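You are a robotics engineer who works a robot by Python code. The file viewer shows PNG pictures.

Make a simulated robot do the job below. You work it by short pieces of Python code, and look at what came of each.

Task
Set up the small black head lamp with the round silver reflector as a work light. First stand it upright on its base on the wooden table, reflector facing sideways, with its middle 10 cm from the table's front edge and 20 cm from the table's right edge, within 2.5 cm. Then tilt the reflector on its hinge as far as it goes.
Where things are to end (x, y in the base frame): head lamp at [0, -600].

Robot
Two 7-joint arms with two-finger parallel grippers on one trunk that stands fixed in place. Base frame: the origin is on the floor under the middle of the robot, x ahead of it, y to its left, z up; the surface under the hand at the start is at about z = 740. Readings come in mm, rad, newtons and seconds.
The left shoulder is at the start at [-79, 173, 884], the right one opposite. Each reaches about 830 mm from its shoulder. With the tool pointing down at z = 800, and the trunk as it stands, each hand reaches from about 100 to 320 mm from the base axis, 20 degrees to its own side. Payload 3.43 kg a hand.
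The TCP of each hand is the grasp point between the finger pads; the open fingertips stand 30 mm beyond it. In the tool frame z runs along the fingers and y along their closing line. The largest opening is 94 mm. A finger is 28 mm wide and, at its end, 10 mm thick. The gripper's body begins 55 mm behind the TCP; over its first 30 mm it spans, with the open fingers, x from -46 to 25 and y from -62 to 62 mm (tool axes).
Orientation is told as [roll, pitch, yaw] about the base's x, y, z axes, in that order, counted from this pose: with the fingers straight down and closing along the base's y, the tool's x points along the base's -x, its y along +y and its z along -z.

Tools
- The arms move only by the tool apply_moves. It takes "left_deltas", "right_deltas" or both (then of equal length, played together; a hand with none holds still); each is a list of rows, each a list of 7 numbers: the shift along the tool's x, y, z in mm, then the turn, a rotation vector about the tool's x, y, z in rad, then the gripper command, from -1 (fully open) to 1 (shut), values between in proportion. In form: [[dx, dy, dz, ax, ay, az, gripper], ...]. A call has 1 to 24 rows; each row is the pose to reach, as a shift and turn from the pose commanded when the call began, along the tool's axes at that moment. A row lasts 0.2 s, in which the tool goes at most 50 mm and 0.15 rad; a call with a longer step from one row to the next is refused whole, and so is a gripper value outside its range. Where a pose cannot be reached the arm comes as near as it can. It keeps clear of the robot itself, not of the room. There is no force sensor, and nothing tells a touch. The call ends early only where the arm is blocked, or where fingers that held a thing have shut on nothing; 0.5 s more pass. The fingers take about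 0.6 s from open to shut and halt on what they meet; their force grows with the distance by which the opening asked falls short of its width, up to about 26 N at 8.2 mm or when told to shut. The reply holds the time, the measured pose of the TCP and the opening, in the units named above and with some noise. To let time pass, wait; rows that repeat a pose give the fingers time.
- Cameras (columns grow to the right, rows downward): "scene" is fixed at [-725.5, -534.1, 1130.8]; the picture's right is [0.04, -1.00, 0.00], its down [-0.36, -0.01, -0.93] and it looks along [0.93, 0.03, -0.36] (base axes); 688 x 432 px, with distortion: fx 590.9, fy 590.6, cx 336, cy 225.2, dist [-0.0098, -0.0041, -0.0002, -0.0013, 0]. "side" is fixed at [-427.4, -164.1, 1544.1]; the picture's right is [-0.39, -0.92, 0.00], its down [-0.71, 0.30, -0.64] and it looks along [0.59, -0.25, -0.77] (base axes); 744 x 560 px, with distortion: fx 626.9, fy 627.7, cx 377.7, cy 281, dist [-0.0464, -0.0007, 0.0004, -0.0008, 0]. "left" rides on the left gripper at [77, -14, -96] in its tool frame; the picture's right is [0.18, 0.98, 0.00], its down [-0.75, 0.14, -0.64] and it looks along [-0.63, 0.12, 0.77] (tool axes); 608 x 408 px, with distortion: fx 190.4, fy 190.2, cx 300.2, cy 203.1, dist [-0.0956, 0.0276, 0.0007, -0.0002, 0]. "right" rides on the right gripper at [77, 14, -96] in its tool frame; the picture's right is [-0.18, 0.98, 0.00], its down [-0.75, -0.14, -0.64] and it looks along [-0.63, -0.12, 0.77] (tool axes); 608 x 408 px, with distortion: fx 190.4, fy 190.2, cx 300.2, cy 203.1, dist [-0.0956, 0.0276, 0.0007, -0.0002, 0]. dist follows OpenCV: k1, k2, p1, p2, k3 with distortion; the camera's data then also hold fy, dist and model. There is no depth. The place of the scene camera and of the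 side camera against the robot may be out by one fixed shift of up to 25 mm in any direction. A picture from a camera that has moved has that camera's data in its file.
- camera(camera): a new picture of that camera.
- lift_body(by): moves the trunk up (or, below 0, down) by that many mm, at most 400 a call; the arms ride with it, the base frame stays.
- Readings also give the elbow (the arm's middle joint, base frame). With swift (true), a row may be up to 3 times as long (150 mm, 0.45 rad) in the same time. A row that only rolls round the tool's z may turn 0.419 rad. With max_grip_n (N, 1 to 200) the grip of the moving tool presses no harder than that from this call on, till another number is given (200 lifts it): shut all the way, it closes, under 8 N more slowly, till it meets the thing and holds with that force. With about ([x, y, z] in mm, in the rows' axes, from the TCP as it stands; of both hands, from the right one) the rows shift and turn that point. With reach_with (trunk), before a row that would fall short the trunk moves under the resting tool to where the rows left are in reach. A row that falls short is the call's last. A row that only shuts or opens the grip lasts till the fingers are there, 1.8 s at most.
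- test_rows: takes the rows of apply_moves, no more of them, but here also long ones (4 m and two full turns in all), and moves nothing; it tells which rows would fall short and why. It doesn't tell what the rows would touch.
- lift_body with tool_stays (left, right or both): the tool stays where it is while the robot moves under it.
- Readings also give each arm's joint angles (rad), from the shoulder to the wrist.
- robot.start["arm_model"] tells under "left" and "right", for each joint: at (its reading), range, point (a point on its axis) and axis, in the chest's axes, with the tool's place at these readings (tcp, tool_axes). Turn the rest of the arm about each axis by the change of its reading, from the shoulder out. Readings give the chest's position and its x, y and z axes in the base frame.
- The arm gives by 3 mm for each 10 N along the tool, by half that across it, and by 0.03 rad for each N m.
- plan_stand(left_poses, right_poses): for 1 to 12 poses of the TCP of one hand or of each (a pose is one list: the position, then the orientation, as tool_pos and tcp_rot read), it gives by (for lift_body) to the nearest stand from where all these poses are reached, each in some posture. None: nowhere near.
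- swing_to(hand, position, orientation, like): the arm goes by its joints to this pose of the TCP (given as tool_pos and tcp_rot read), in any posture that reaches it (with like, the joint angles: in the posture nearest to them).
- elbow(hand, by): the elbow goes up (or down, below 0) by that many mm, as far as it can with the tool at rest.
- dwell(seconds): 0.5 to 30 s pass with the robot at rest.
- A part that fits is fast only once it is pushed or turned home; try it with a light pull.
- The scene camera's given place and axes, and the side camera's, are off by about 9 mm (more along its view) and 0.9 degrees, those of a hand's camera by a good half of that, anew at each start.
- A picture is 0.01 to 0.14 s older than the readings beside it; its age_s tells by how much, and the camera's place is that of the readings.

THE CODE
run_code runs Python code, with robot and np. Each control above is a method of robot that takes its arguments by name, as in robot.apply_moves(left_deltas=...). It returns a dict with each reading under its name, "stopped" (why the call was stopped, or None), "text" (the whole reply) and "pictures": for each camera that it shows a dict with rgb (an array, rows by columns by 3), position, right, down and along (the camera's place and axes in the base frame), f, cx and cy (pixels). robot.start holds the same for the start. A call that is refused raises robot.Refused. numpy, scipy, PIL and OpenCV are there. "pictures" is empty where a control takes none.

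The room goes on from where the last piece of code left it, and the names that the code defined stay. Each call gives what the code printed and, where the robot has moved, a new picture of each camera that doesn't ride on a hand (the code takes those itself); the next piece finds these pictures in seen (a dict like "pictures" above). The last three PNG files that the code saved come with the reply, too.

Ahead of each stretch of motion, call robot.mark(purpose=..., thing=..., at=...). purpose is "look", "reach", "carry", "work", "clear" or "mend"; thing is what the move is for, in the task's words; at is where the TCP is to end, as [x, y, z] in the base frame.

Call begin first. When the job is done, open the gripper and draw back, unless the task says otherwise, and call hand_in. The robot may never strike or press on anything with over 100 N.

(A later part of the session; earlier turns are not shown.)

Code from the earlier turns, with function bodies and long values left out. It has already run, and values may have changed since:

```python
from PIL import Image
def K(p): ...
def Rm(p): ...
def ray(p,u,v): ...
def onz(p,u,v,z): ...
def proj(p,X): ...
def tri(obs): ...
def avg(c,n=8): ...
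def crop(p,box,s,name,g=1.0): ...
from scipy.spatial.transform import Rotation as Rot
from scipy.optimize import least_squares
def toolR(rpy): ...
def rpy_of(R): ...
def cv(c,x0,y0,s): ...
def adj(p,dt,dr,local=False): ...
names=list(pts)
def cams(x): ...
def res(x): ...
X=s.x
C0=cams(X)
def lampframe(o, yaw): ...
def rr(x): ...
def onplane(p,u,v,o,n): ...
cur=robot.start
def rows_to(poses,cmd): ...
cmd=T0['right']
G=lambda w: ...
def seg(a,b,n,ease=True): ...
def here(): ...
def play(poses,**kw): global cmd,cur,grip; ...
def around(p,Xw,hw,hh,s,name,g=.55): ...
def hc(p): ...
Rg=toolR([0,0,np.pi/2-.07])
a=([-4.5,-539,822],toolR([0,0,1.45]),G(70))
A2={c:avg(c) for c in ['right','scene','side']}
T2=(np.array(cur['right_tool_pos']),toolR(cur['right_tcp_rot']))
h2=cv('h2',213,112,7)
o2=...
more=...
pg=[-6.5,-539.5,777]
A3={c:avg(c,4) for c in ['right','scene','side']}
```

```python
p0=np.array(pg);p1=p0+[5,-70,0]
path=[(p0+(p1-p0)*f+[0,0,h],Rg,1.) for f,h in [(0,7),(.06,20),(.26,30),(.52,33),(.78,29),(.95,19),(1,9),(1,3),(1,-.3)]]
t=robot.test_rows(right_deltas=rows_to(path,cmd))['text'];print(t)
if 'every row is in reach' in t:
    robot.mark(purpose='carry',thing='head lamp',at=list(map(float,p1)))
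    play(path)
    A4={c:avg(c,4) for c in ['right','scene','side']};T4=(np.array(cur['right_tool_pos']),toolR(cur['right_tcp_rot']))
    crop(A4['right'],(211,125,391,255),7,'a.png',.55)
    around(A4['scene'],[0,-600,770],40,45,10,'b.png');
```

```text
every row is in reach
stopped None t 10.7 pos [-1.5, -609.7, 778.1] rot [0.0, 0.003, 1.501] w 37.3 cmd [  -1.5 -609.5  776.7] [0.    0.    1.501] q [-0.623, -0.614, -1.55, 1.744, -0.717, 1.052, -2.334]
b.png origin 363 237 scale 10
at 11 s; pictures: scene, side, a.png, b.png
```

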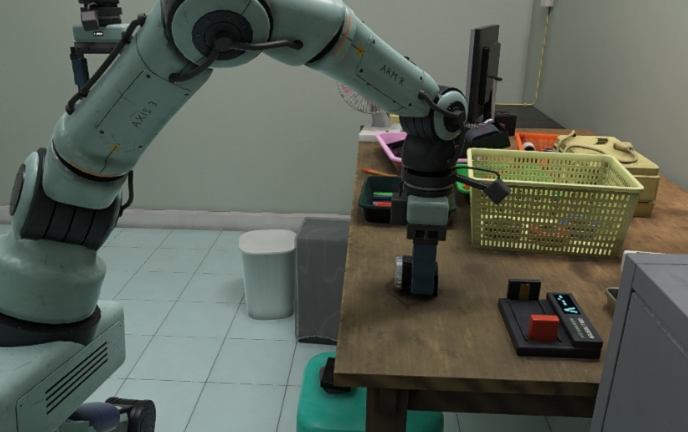

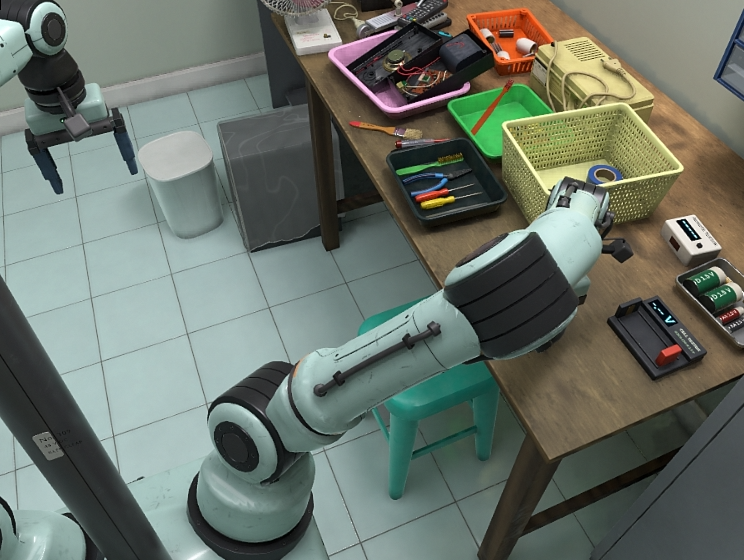

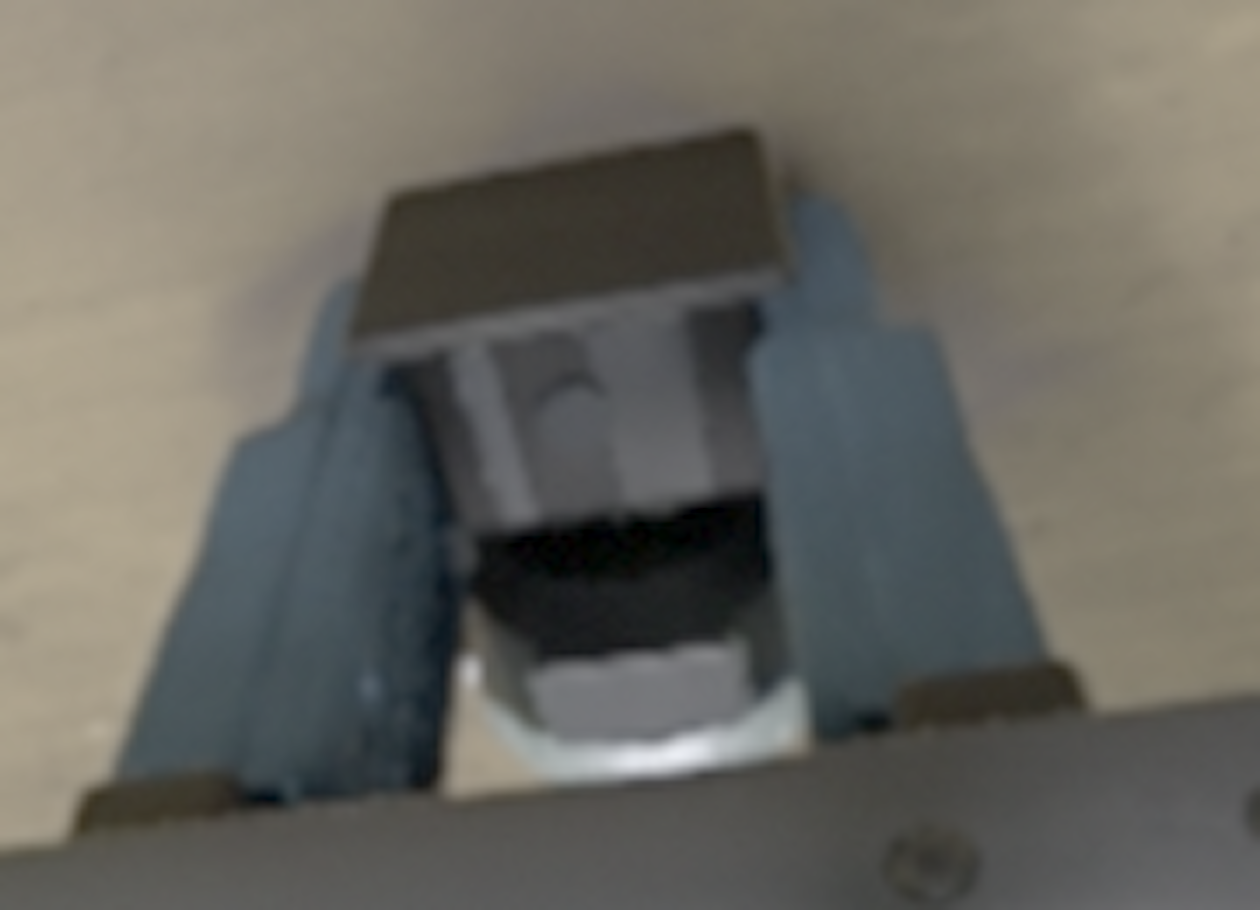

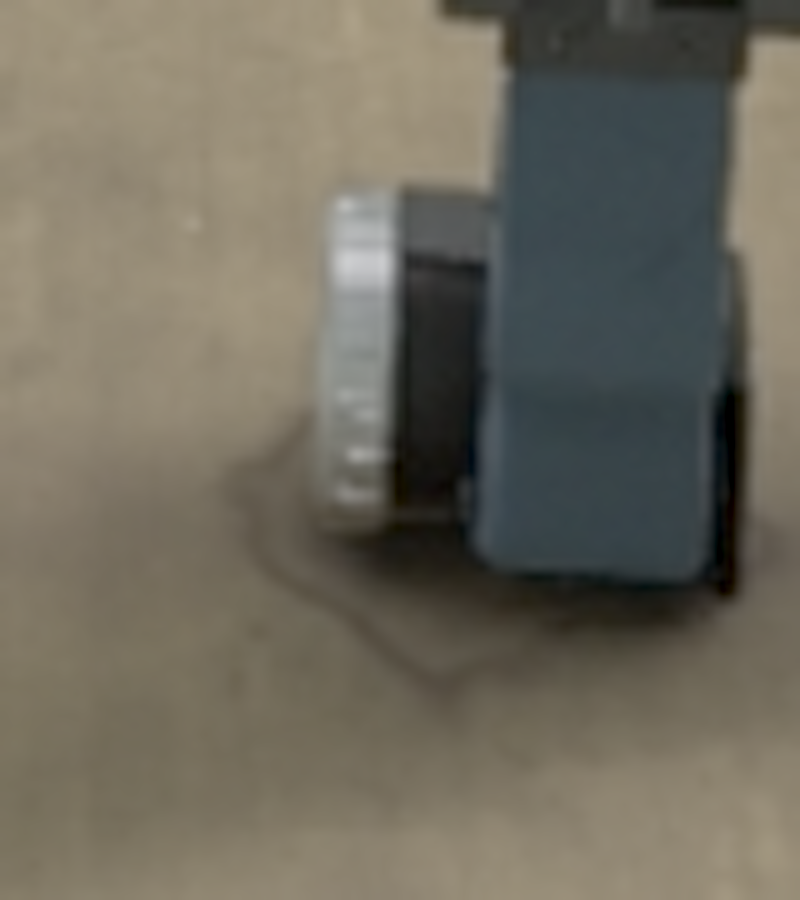

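```python
ax=Rot.from_euler('z',-.07).apply([1,0,0]);fw=Rot.from_euler('z',-.07).apply([0,1,0]);up=np.array([0,0,1.])
def Rx(deg): return Rot.from_rotvec(ax*np.radians(deg)).as_matrix()
rimc=np.array([1.0,-578.3,761.8]);hinge=rimc-fw*19+up*(-4)
Rr=Rx(-30)@Rg; pr=rimc-Rr[:,2]*20
def arc(p,R,c,degs,g=1.): return [(c+Rx(d)@(p-c),Rx(d)@R,g) for d in degs]
rel=[(cmd[0],cmd[1],G(66))]
path=seg(rel[0],(pr,Rr,G(62)),5)
path=[(p+up*h,R,g) for (p,R,g),h in zip(path,[2,4,4,2,0])]
for p,R,g in path: print(p,'lowest tip corner',min((p+R@[s*14,0,30])[2] for s in(1,-1)))
t=robot.test_rows(right_deltas=rows_to(rel+path+arc(pr,Rr,hinge,range(7,71,7)),cmd))['text'];print(t)
if 'every row is in reach' in t:
    robot.mark(purpose='clear',thing='head lamp',at=list(map(float,cmd[0])))
    play(rel)
    robot.mark(purpose='reach',thing='reflector',at=list(map(float,pr)))
    play(path)
    A5={c:avg(c,6) for c in ['right','scene','side']};T5=(np.array(cur['right_tool_pos']),toolR(cur['right_tcp_rot']))
    around(A5['right'],[0,-595,760],90,65,7,'a.png')
    crop(A5['scene'],(363,237,453,317),10,'b.png',.55);
```

```text
[  -1.014 -603.241  779.068] lowest tip corner 748.0498361721719
[  -0.297 -594.018  781.61 ] lowest tip corner 749.4511674640431
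[   0.496 -583.806  782.21 ] lowest tip corner 749.3042373520865
[   1.213 -574.583  780.753] lowest tip corner 747.6476028005173
[   1.699 -568.324  779.121] lowest tip corner 746.1397459621555
every row is in reach
stopped None t 11.3 pos [-1.7, -610.0, 775.6] rot [0.0, 0.003, 1.501] w 66.4 cmd [  -1.5 -609.5  776.7] [0.    0.    1.501] q [-0.627, -0.616, -1.553, 1.744, -0.719, 1.049, -2.334]
stopped None t 12.9 pos [3.0, -568.4, 777.9] rot [0.0, 0.522, 1.498] w 63.3 cmd [   1.699 -568.324  779.121] [0.    0.524 1.501] q [0.258, -0.239, -0.904, 2.318, -1.363, 0.318, -1.504]
a.png origin 207 93 scale 7
at 13 s; pictures: scene, side, a.png, b.png
```

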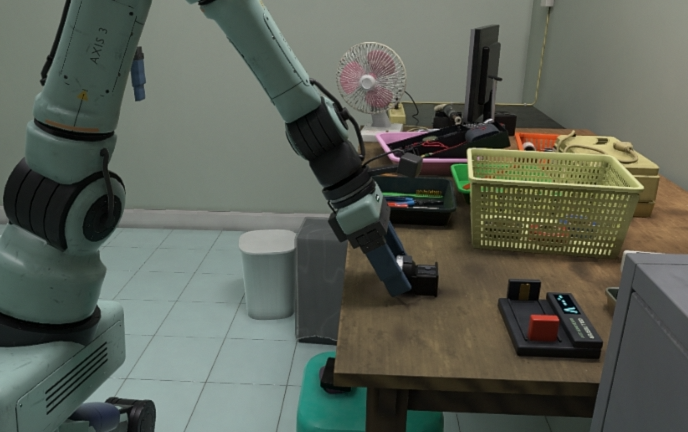

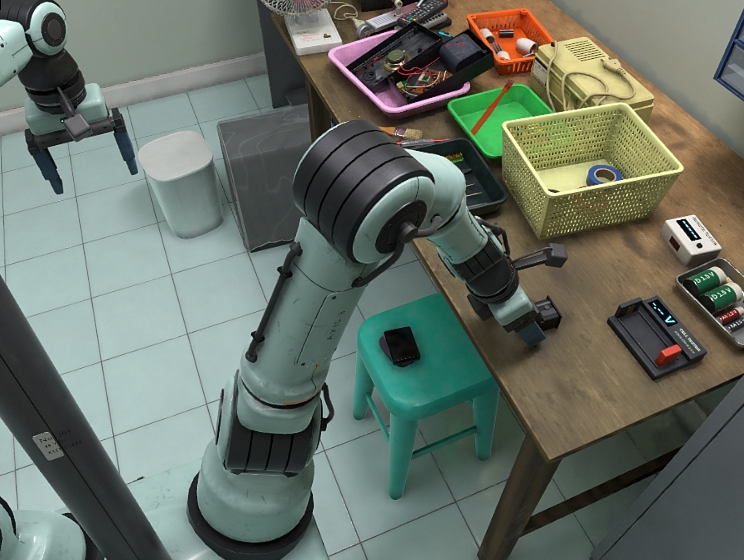

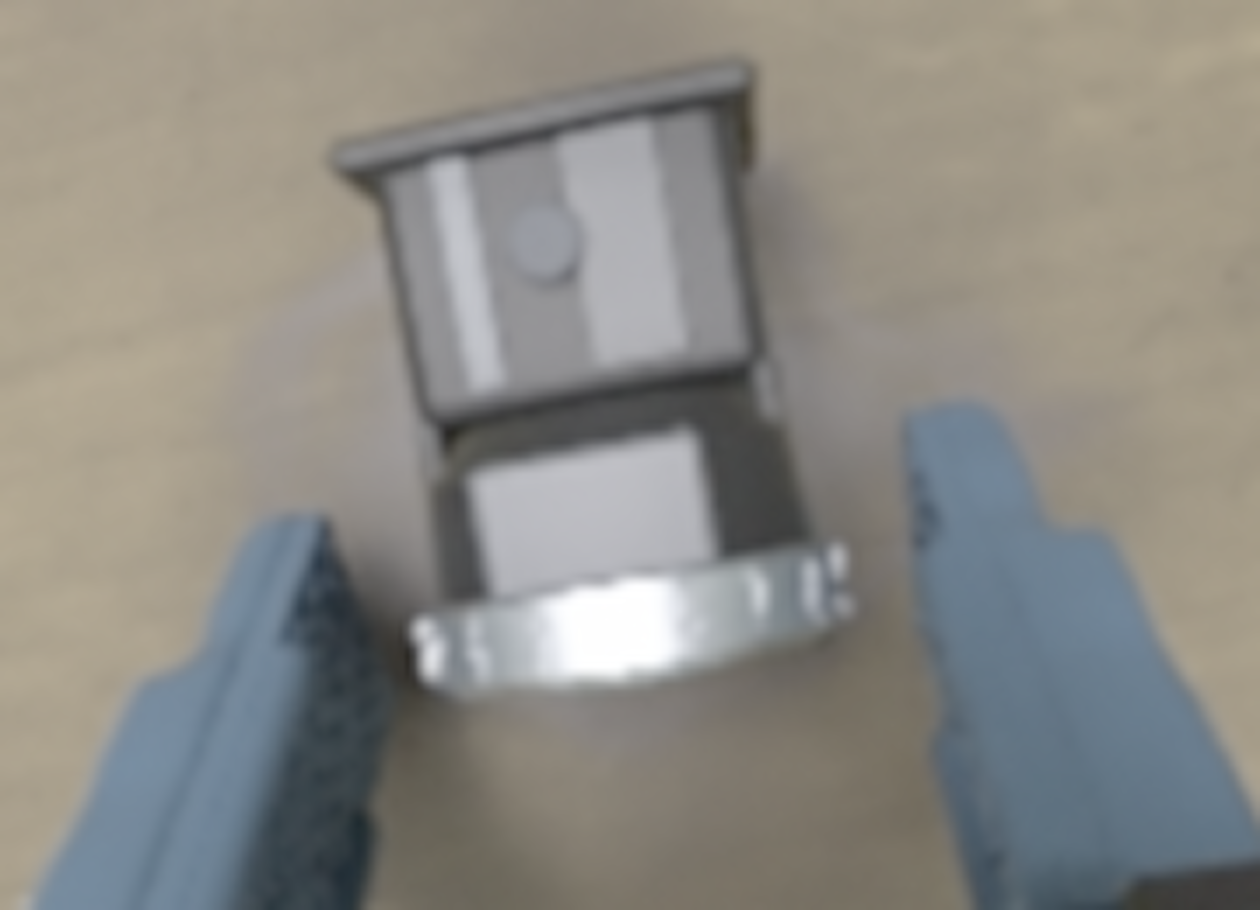

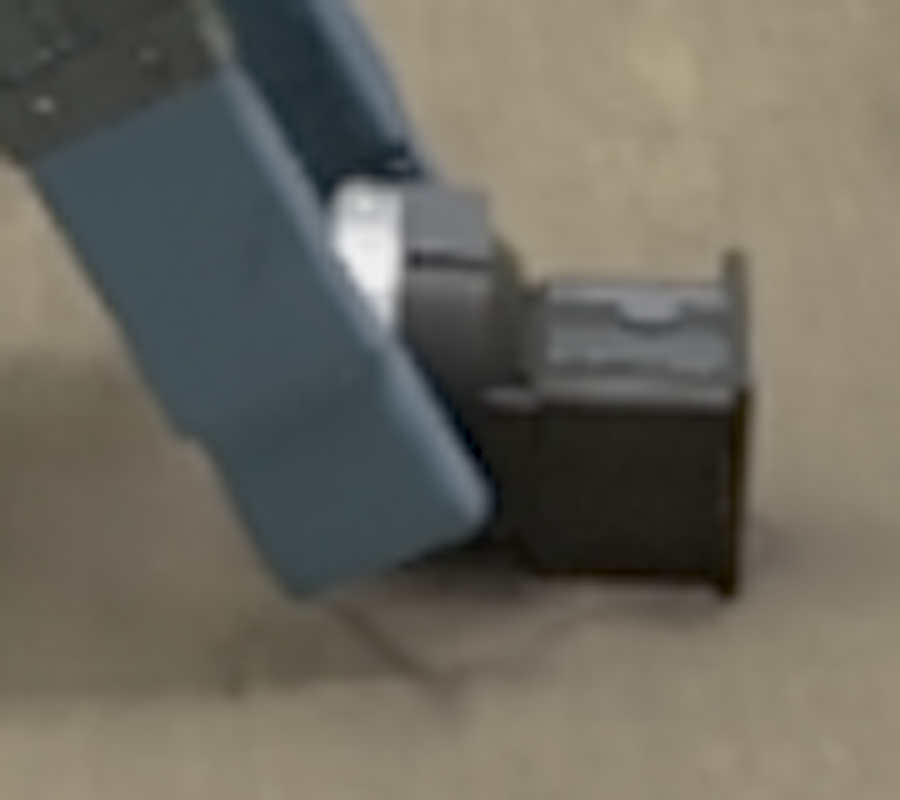

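```python
h5=cv('h5',207,93,7)
for k,(uv,z) in {'rimL':((415,655),762),'rimR':((852,578),762),'pn':((752,72),770.5),'pf':((332,160),770.5),'lugn':((768,385),765),'lugf':((432,455),765)}.items():
    c,u,v=h5(*uv);W=onz(hc(A5['right']),u,v,z);print(k,W,T5[1].T@(W-T5[0]))
play([(pr,Rr,1.)],max_grip_n=15)
def snap(n=6):
    A={c:avg(c,n) for c in ['right','scene','side']};A['T']=(np.array(cur['right_tool_pos']),toolR(cur['right_tcp_rot']));return A
A6=snap()
def pair(As):
    Image.fromarray(np.hstack([crop(A['right'],(237,83,357,213),6,None,.55) for A in As])).save('a.png')
    Image.fromarray(np.hstack([crop(A['scene'],(378,237,448,307),10,None,.55) for A in As])).save('b.png')
    Image.fromarray(np.hstack([crop(A['side'],(500,280,570,350),10,None,.55) for A in As])).save('c.png')
if 40<cur['right_width']<50:
    path=arc(pr,Rr,hinge,[3,6,9,12])
    robot.mark(purpose='work',thing='reflector',at=list(map(float,path[-1][0])))
    play(path)
    A7=snap();pair([A6,A7])
else: pair([A5,A6])
```

```text
rimL [  26.227 -577.431  762.   ] [ -1.585 -23.822  17.431]
rimR [ -22.313 -574.709  762.   ] [-0.878 24.787 17.838]
pn [ -23.048 -625.062  770.5  ] [46.939 21.858 35.537]
pf [  19.275 -627.887  770.5  ] [ 46.712 -20.559  35.407]
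lugn [ -17.992 -596.172  765.   ] [18.901 18.916 25.754]
lugf [  18.023 -597.695  765.   ] [ 17.947 -17.114  25.205]
stopped None t 14.3 pos [3.1, -568.4, 778.4] rot [0.0, 0.522, 1.498] w 43.3 cmd [   1.699 -568.324  779.121] [0.    0.524 1.501] q [0.257, -0.241, -0.902, 2.316, -1.361, 0.321, -1.508]
stopped None t 15.5 pos [1.5, -573.5, 784.3] rot [0.0, 0.32, 1.498] w 43.2 cmd [   1.345 -573.379  784.684] [-0.     0.314  1.501] q [-0.087, -0.353, -1.19, 2.143, -0.822, 0.555, -2.108]
at 16 s; pictures: scene, side, a.png, b.png, c.png
```

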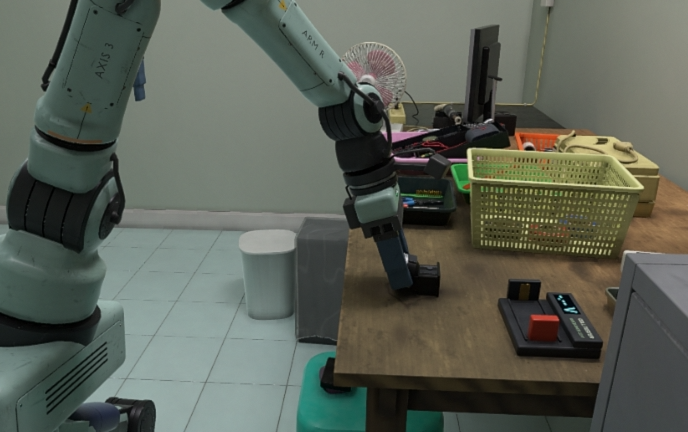

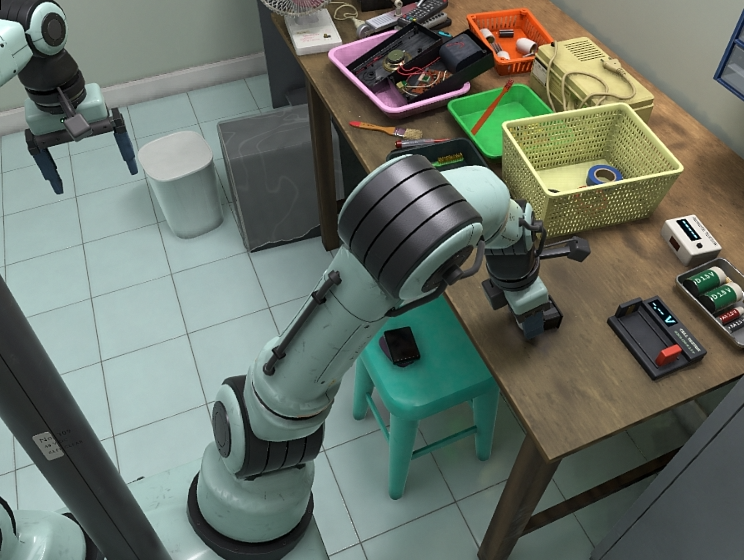

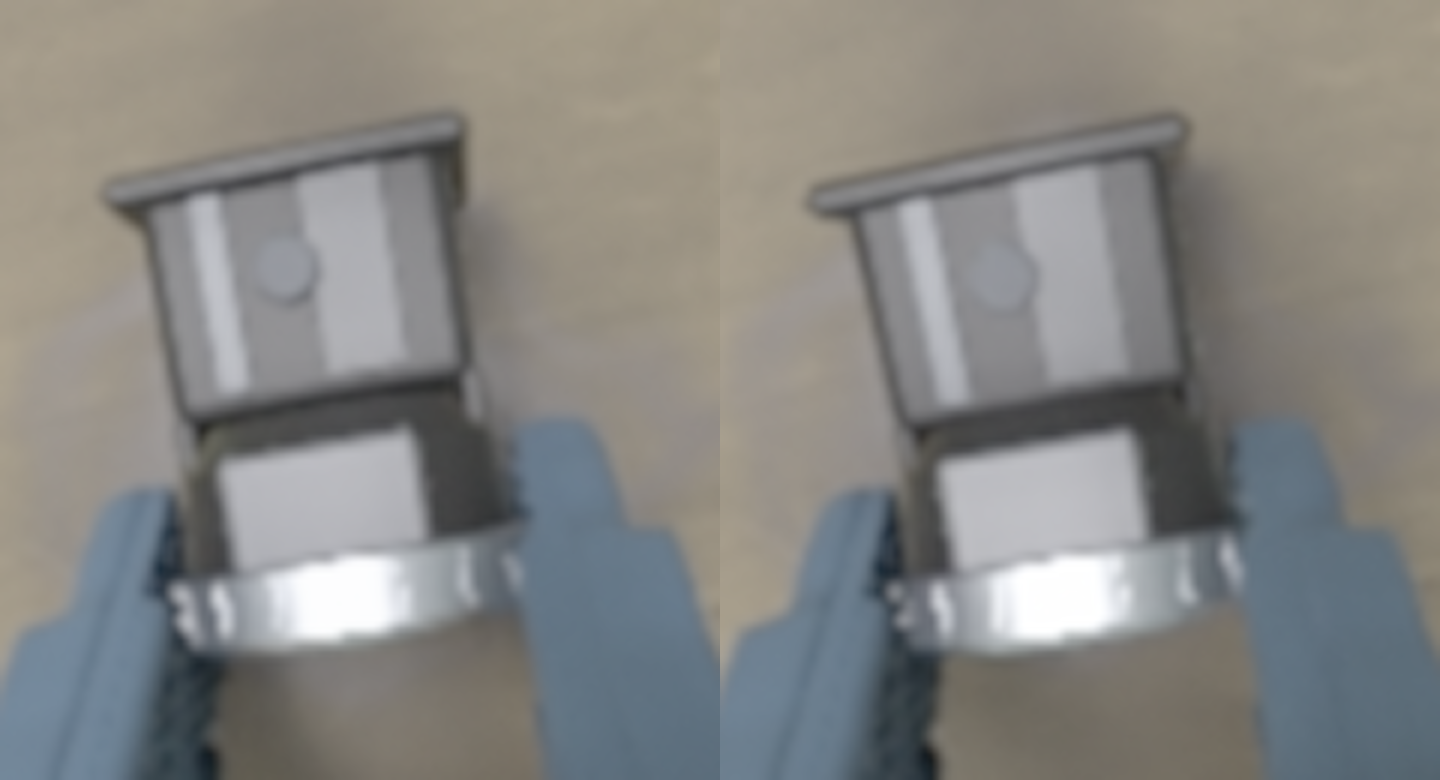

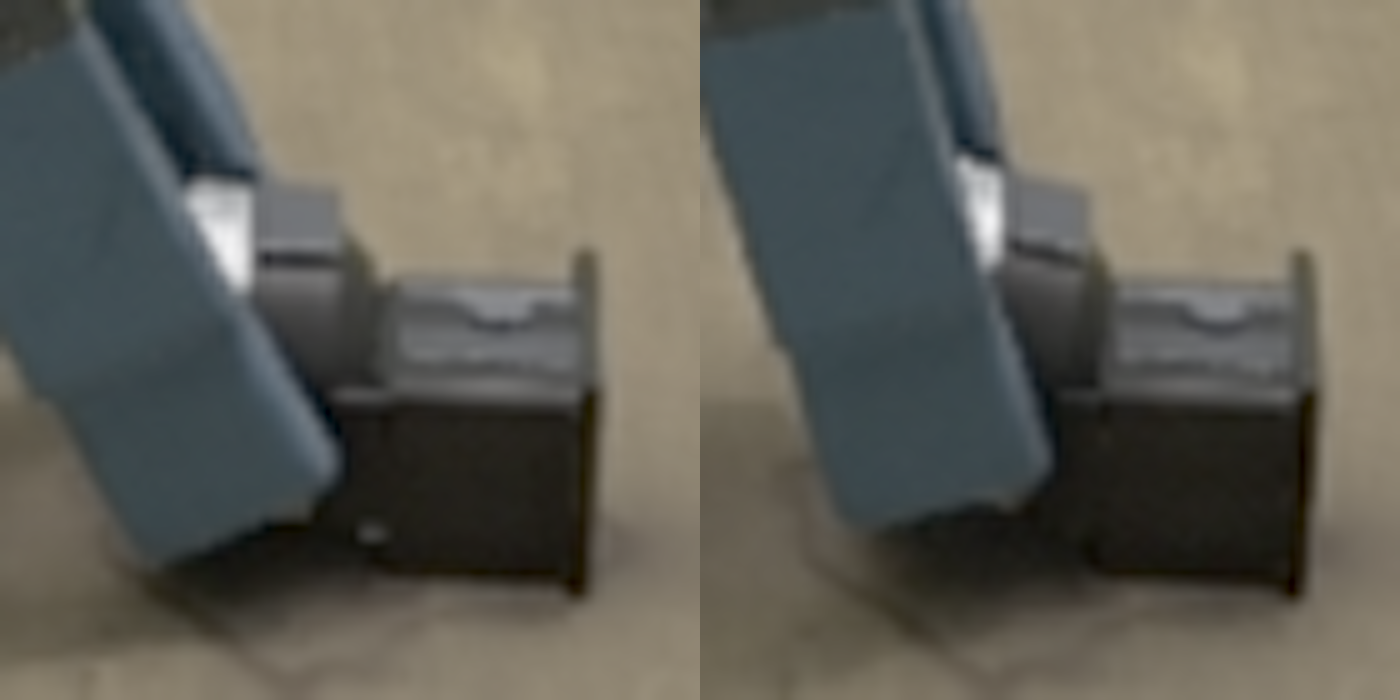

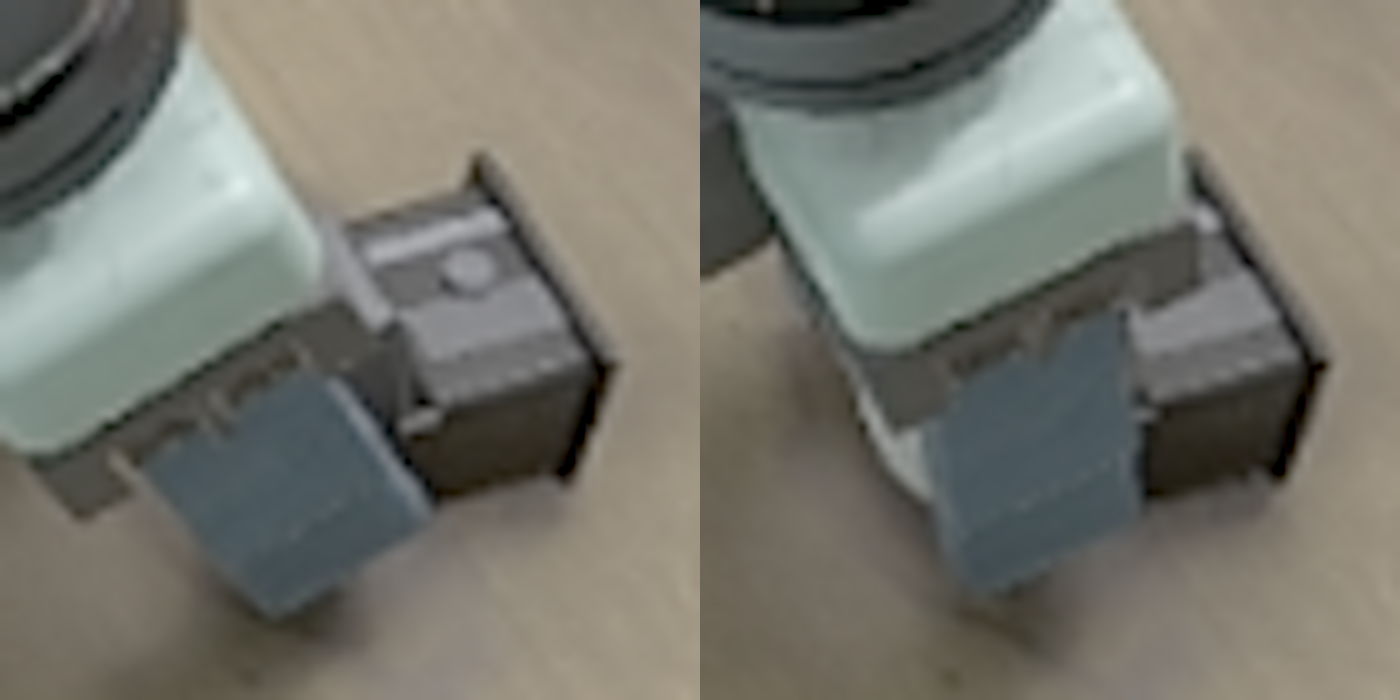

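```python
from scipy.ndimage import map_coordinates, gaussian_filter
def gray(p,s=.6): return gaussian_filter((p['rgbf'].mean(2)/255)**.55,s)
def samp(im,uv): return map_coordinates(im,[uv[:,1],uv[:,0]],order=3,mode='nearest')
O=np.array([-1.9,-626.5,740.]) # plate centre, on the table
LF=lambda P:O+np.array(P,float)@np.array([ax,fw,up])
def grid(us,vs,ws): return LF(np.array(np.meshgrid(us,vs,ws)).reshape(3,-1).T)
body_h=np.vstack([grid(np.arange(-18,18,.7),np.arange(4,25,.7),[27.5]),grid(np.arange(-23,23,.7),np.arange(-4,3,.5),[30.5])])
body_s=np.vstack([grid([-18],np.arange(-6,26,.7),np.arange(-5,26,.7)),grid(np.arange(-18,30,1.5),np.arange(-6,20,.7),[27.5])])
def fit(pa,pb,P,x0=(0,0,0),c=None):
    c=P.mean(0) if c is None else c
    ia=samp(gray(pa),proj(pa,P));gb=gray(pb)
    def f(x):
        Q=(P-c)@Rx(x[2]).T+c+fw*x[0]+up*x[1]+ax*x[5]
        return np.r_[samp(gb,proj(pb,Q))*x[3]+x[4]-ia,x[5]*.02]
    s=least_squares(f,list(x0)+[1,0,0],diff_step=None,x_scale=[1,1,1,.1,.1,1],loss='soft_l1',f_scale=.03)
    return s.x,float(np.std(s.fun))
print('hand',fit(hc(A6['right']),hc(A7['right']),body_h,(-2,0,0)))
scn=lambda A:adj(A['scene'],X[0:3]+X[18:21],X[3:6])
print('scene',fit(scn(A6),scn(A7),body_s,(-2,0,0)))
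def hinge_from(Aa,Ab,x,c):
    # head moves as the hand camera, body by x
    pa,pb=hc(Aa['right']),hc(Ab['right'])
    Rh=Rm(pb).T@Rm(pa);th=pb['position']-Rh@pa['position']
    Rb=Rx(x[2]);tb=c-Rb@c+fw*x[0]+up*x[1]
    M=np.array([fw,up])
    h=np.linalg.solve(M@(Rh-Rb)@M.T,M@(tb-th-(Rh-Rb)@O))
    return h,np.degrees(Rot.from_matrix(Rh).as_rotvec()@ax)-x[2]
x,_=fit(hc(A6['right']),hc(A7['right']),body_h,(-2,0,0))
print(hinge_from(A6,A7,x,body_h.mean(0)),'assumed',(hinge-O)@fw,(hinge-O)@up)
print(A6['T'][0],A7['T'][0])
```

```text
hand (array([-3.182, -1.309,  4.132,  1.072, -0.028,  1.071]), 0.03069846400279753)
scene (array([-1.891,  2.977,  0.754,  1.007,  0.011, -6.3  ]), 0.015535685412955072)
(array([28.581, 22.335]), np.float64(7.55136410433282)) assumed 29.284792469486987 17.799999999999955
[   3.1 -568.4  778.4] [   1.5 -573.5  784.3]
at 16 s; pictures: none, as the robot has not moved
```

```python
def fit2(Aa,Ab,off=np.zeros(3),y0=0.):
    Ph,Ps=body_h+off,body_s+off;c=O+off
    ha,hb,sa,sb=hc(Aa['right']),hc(Ab['right']),scn(Aa),scn(Ab)
    ih=samp(gray(ha),proj(ha,Ph));gh=gray(hb);is_=samp(gray(sa),proj(sa,Ps));gs=gray(sb)
    def f(x):
        T=lambda P:(P-c)@Rx(x[2]).T+c+fw*x[0]+up*x[1]+ax*x[3]
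        return np.r_[(samp(gh,proj(hb,T(Ph)+x[8:11]))*x[4]+x[5]-ih)/.15,(samp(gs,proj(sb,T(Ps)))*x[6]+x[7]-is_)/.07,x[8:11]/.5,x[1]/.1]
    s=least_squares(f,[y0,0,0,0,1,0,1,0,0,0,0],loss='linear')
    return s.x
x=fit2(A6,A7,y0=-2);print(x);print(hinge_from(A6,A7,x,O))
```

```text
[-2.055 -0.093  0.726 -0.288  1.091 -0.04   1.008  0.013  1.185 -0.797
 -0.433]
(array([29.083, 19.954]), np.float64(10.95692844019569))
at 16 s; pictures: none, as the robot has not moved
```

```python
pa,pb=hc(A6['right']),hc(A7['right'])
Rh=Rm(pb).T@Rm(pa);th=pb['position']-Rh@pa['position']
print(Rot.from_matrix(Rh).as_rotvec(),Rh@hinge+th-hinge,Rh@A6['T'][0]+th)
for A in (A6,A7): print(A['T'][1].T@(A['right']['position']-A['T'][0]))
print(T5[1].T@(A5['right']['position']-T5[0]),T2[1].T@(A2['right']['position']-T2[0]))
r=robot.camera(camera='right');print(r['text'])
# direct fit in the hand camera's frame: body turns about the hinge by the hand's angle
def fit3(Aa,Ab,P,th0,h0=(28,27),fix=False):
    ha=hc(Aa['right']);ih=samp(gray(ha),proj(ha,P));gh=gray(Ab['right'])
    def f(x):
        c=LF([0,x[0],x[1]])
        return np.r_[samp(gh,proj(ha,(P-c)@Rx(-x[2]).T+c))*x[3]+x[4]-ih,(x[2]-th0)*(10 if fix else 0)]
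    s=least_squares(f,[*h0,th0,1,0]);return s.x,np.std(s.fun)
print(fit3(A6,A7,body_h,11.7),fit3(A6,A7,body_h,11.7,fix=True))
tab=grid(np.arange(-14,14,.7),np.arange(32,45,.7),[42.])
print('tab',fit3(A6,A7,tab,0.1,h0=(49,22)))
```

```text
[ 0.203 -0.016  0.001] [ 0.679 -1.931  0.358] [   3.391 -575.085  784.212]
[ 76.019  15.412 -95.516]
[ 77.557  13.45  -94.816]
[ 75.297  14.587 -96.393] [ 77.476  11.578 -95.232]
taken
(array([33.697, 21.387,  7.787,  1.079, -0.032]), np.float64(0.031637820292953464)) (array([27.4  , 24.181, 11.7  ,  1.083, -0.035]), np.float64(0.03184526342855097))
tab (array([5867.963, -914.894,    0.005,    0.927,    0.033]), np.float64(0.01415198425761412))
at 16 s; pictures: none, as the robot has not moved
```

```python
hinge2=LF([0,28.5,24.0])-fw*1.2
path=arc(cmd[0],cmd[1],hinge2,[3,7.5,12,16.5,20.5,24])
robot.mark(purpose='work',thing='reflector',at=list(map(float,path[-1][0])))
play(path)
A8=snap();pair([A7,A8])
print(fit2(A6,A8,y0=-2))
```

```text
stopped None t 17.2 pos [-0.3, -584.4, 793.5] rot [-0.002, -0.103, 1.5] w 43.2 cmd [   0.6   -584.006  793.438] [-0.    -0.105  1.501] q [-0.571, -0.548, -1.539, 1.747, -0.546, 1.121, -2.428]
[-0.958 -0.099  1.855 -0.861  0.81   0.277  1.059  0.027  0.243 -2.159
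 -1.304]
at 17 s; pictures: scene, side, a.png, b.png, c.png
```

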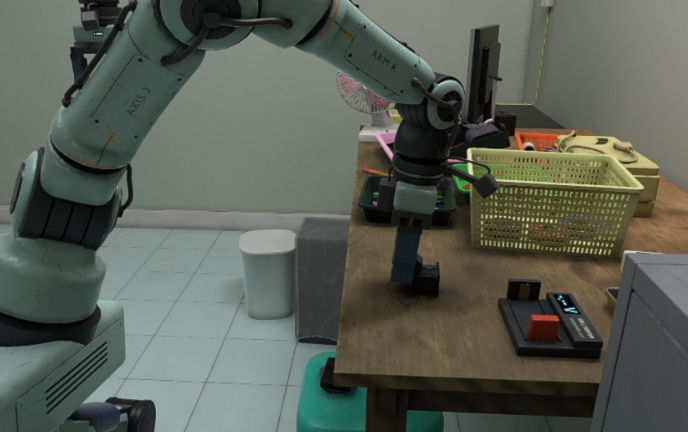

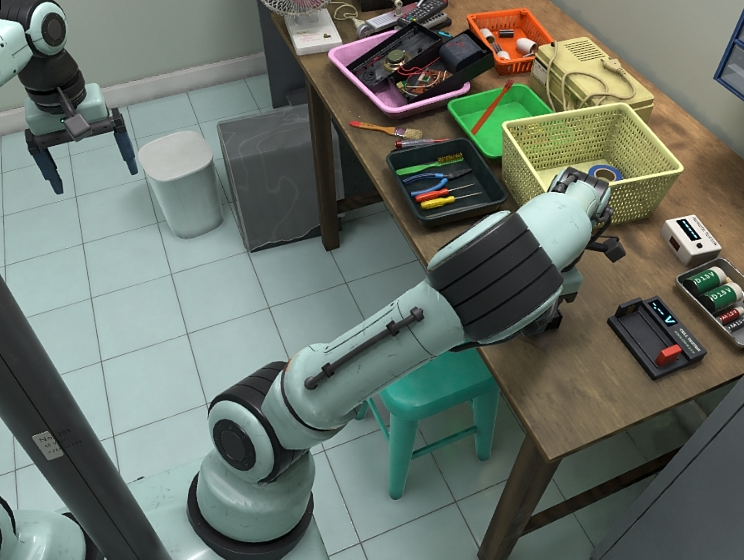

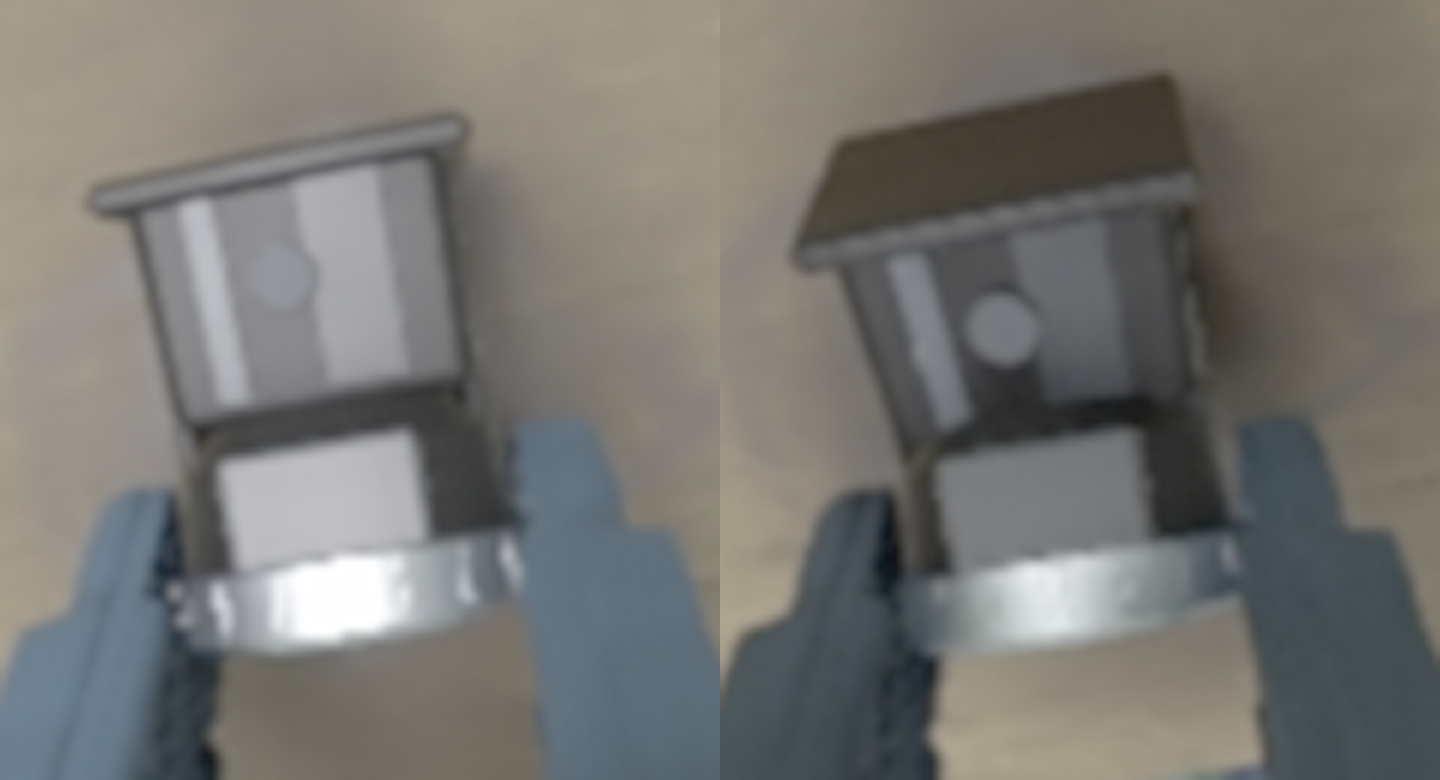

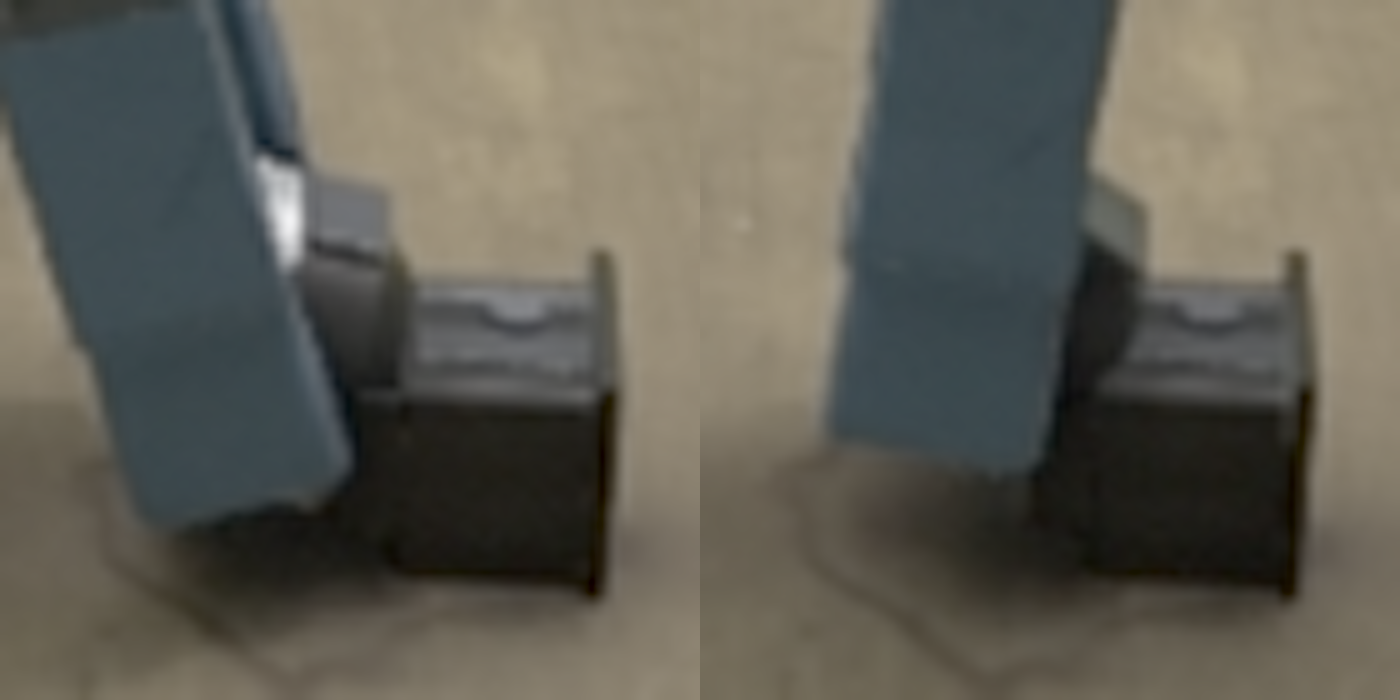

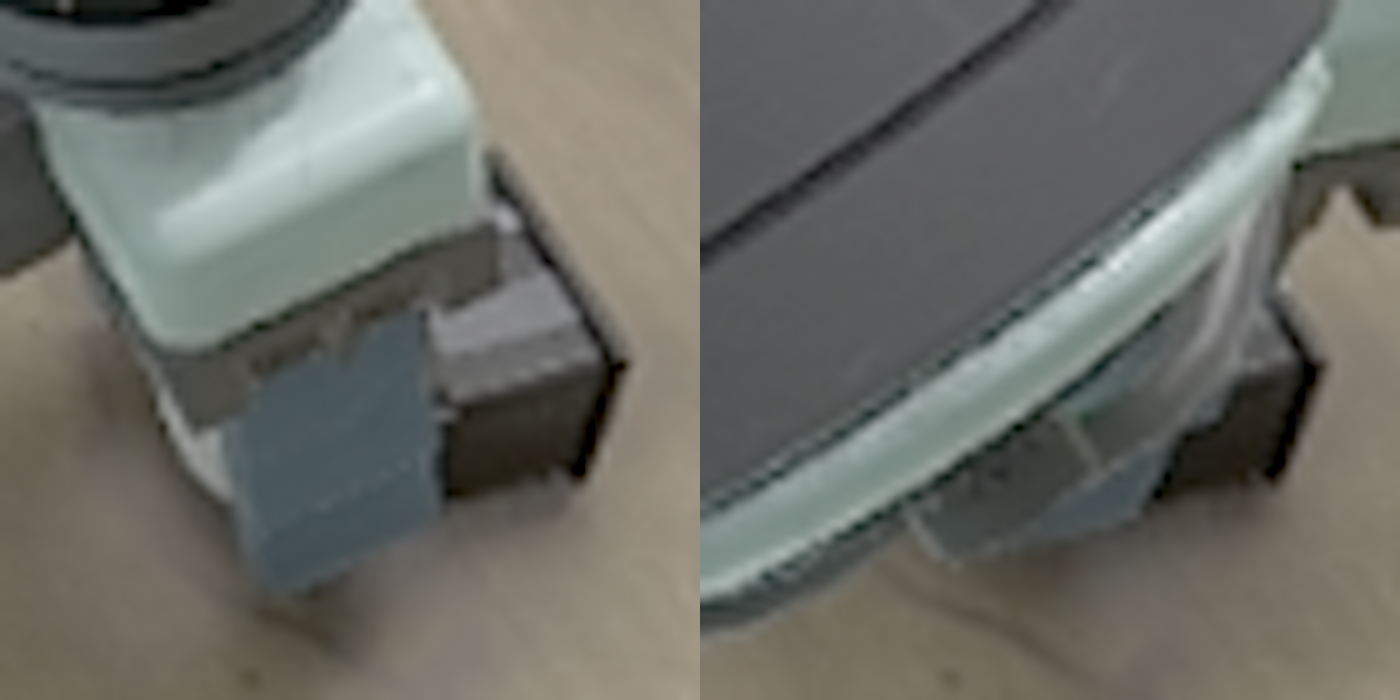

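```python
path=arc(cmd[0],cmd[1],hinge2,[3,7,11,14.5,17])
robot.mark(purpose='work',thing='reflector',at=list(map(float,path[-1][0])))
play(path)
A9=snap();pair([A8,A9]);print(cur['right_elbow'])
```

```text
stopped None t 18.6 pos [0.5, -593.7, 798.5] rot [0.001, -0.397, 1.495] w 43.3 cmd [  -0.049 -593.257  796.614] [-0.    -0.401  1.501] q [-0.852, -0.696, -1.703, 1.429, -0.49, 1.51, -2.489]
[-155.3, -427.9, 1072.4]
at 19 s; pictures: scene, side, a.png, b.png, c.png
```

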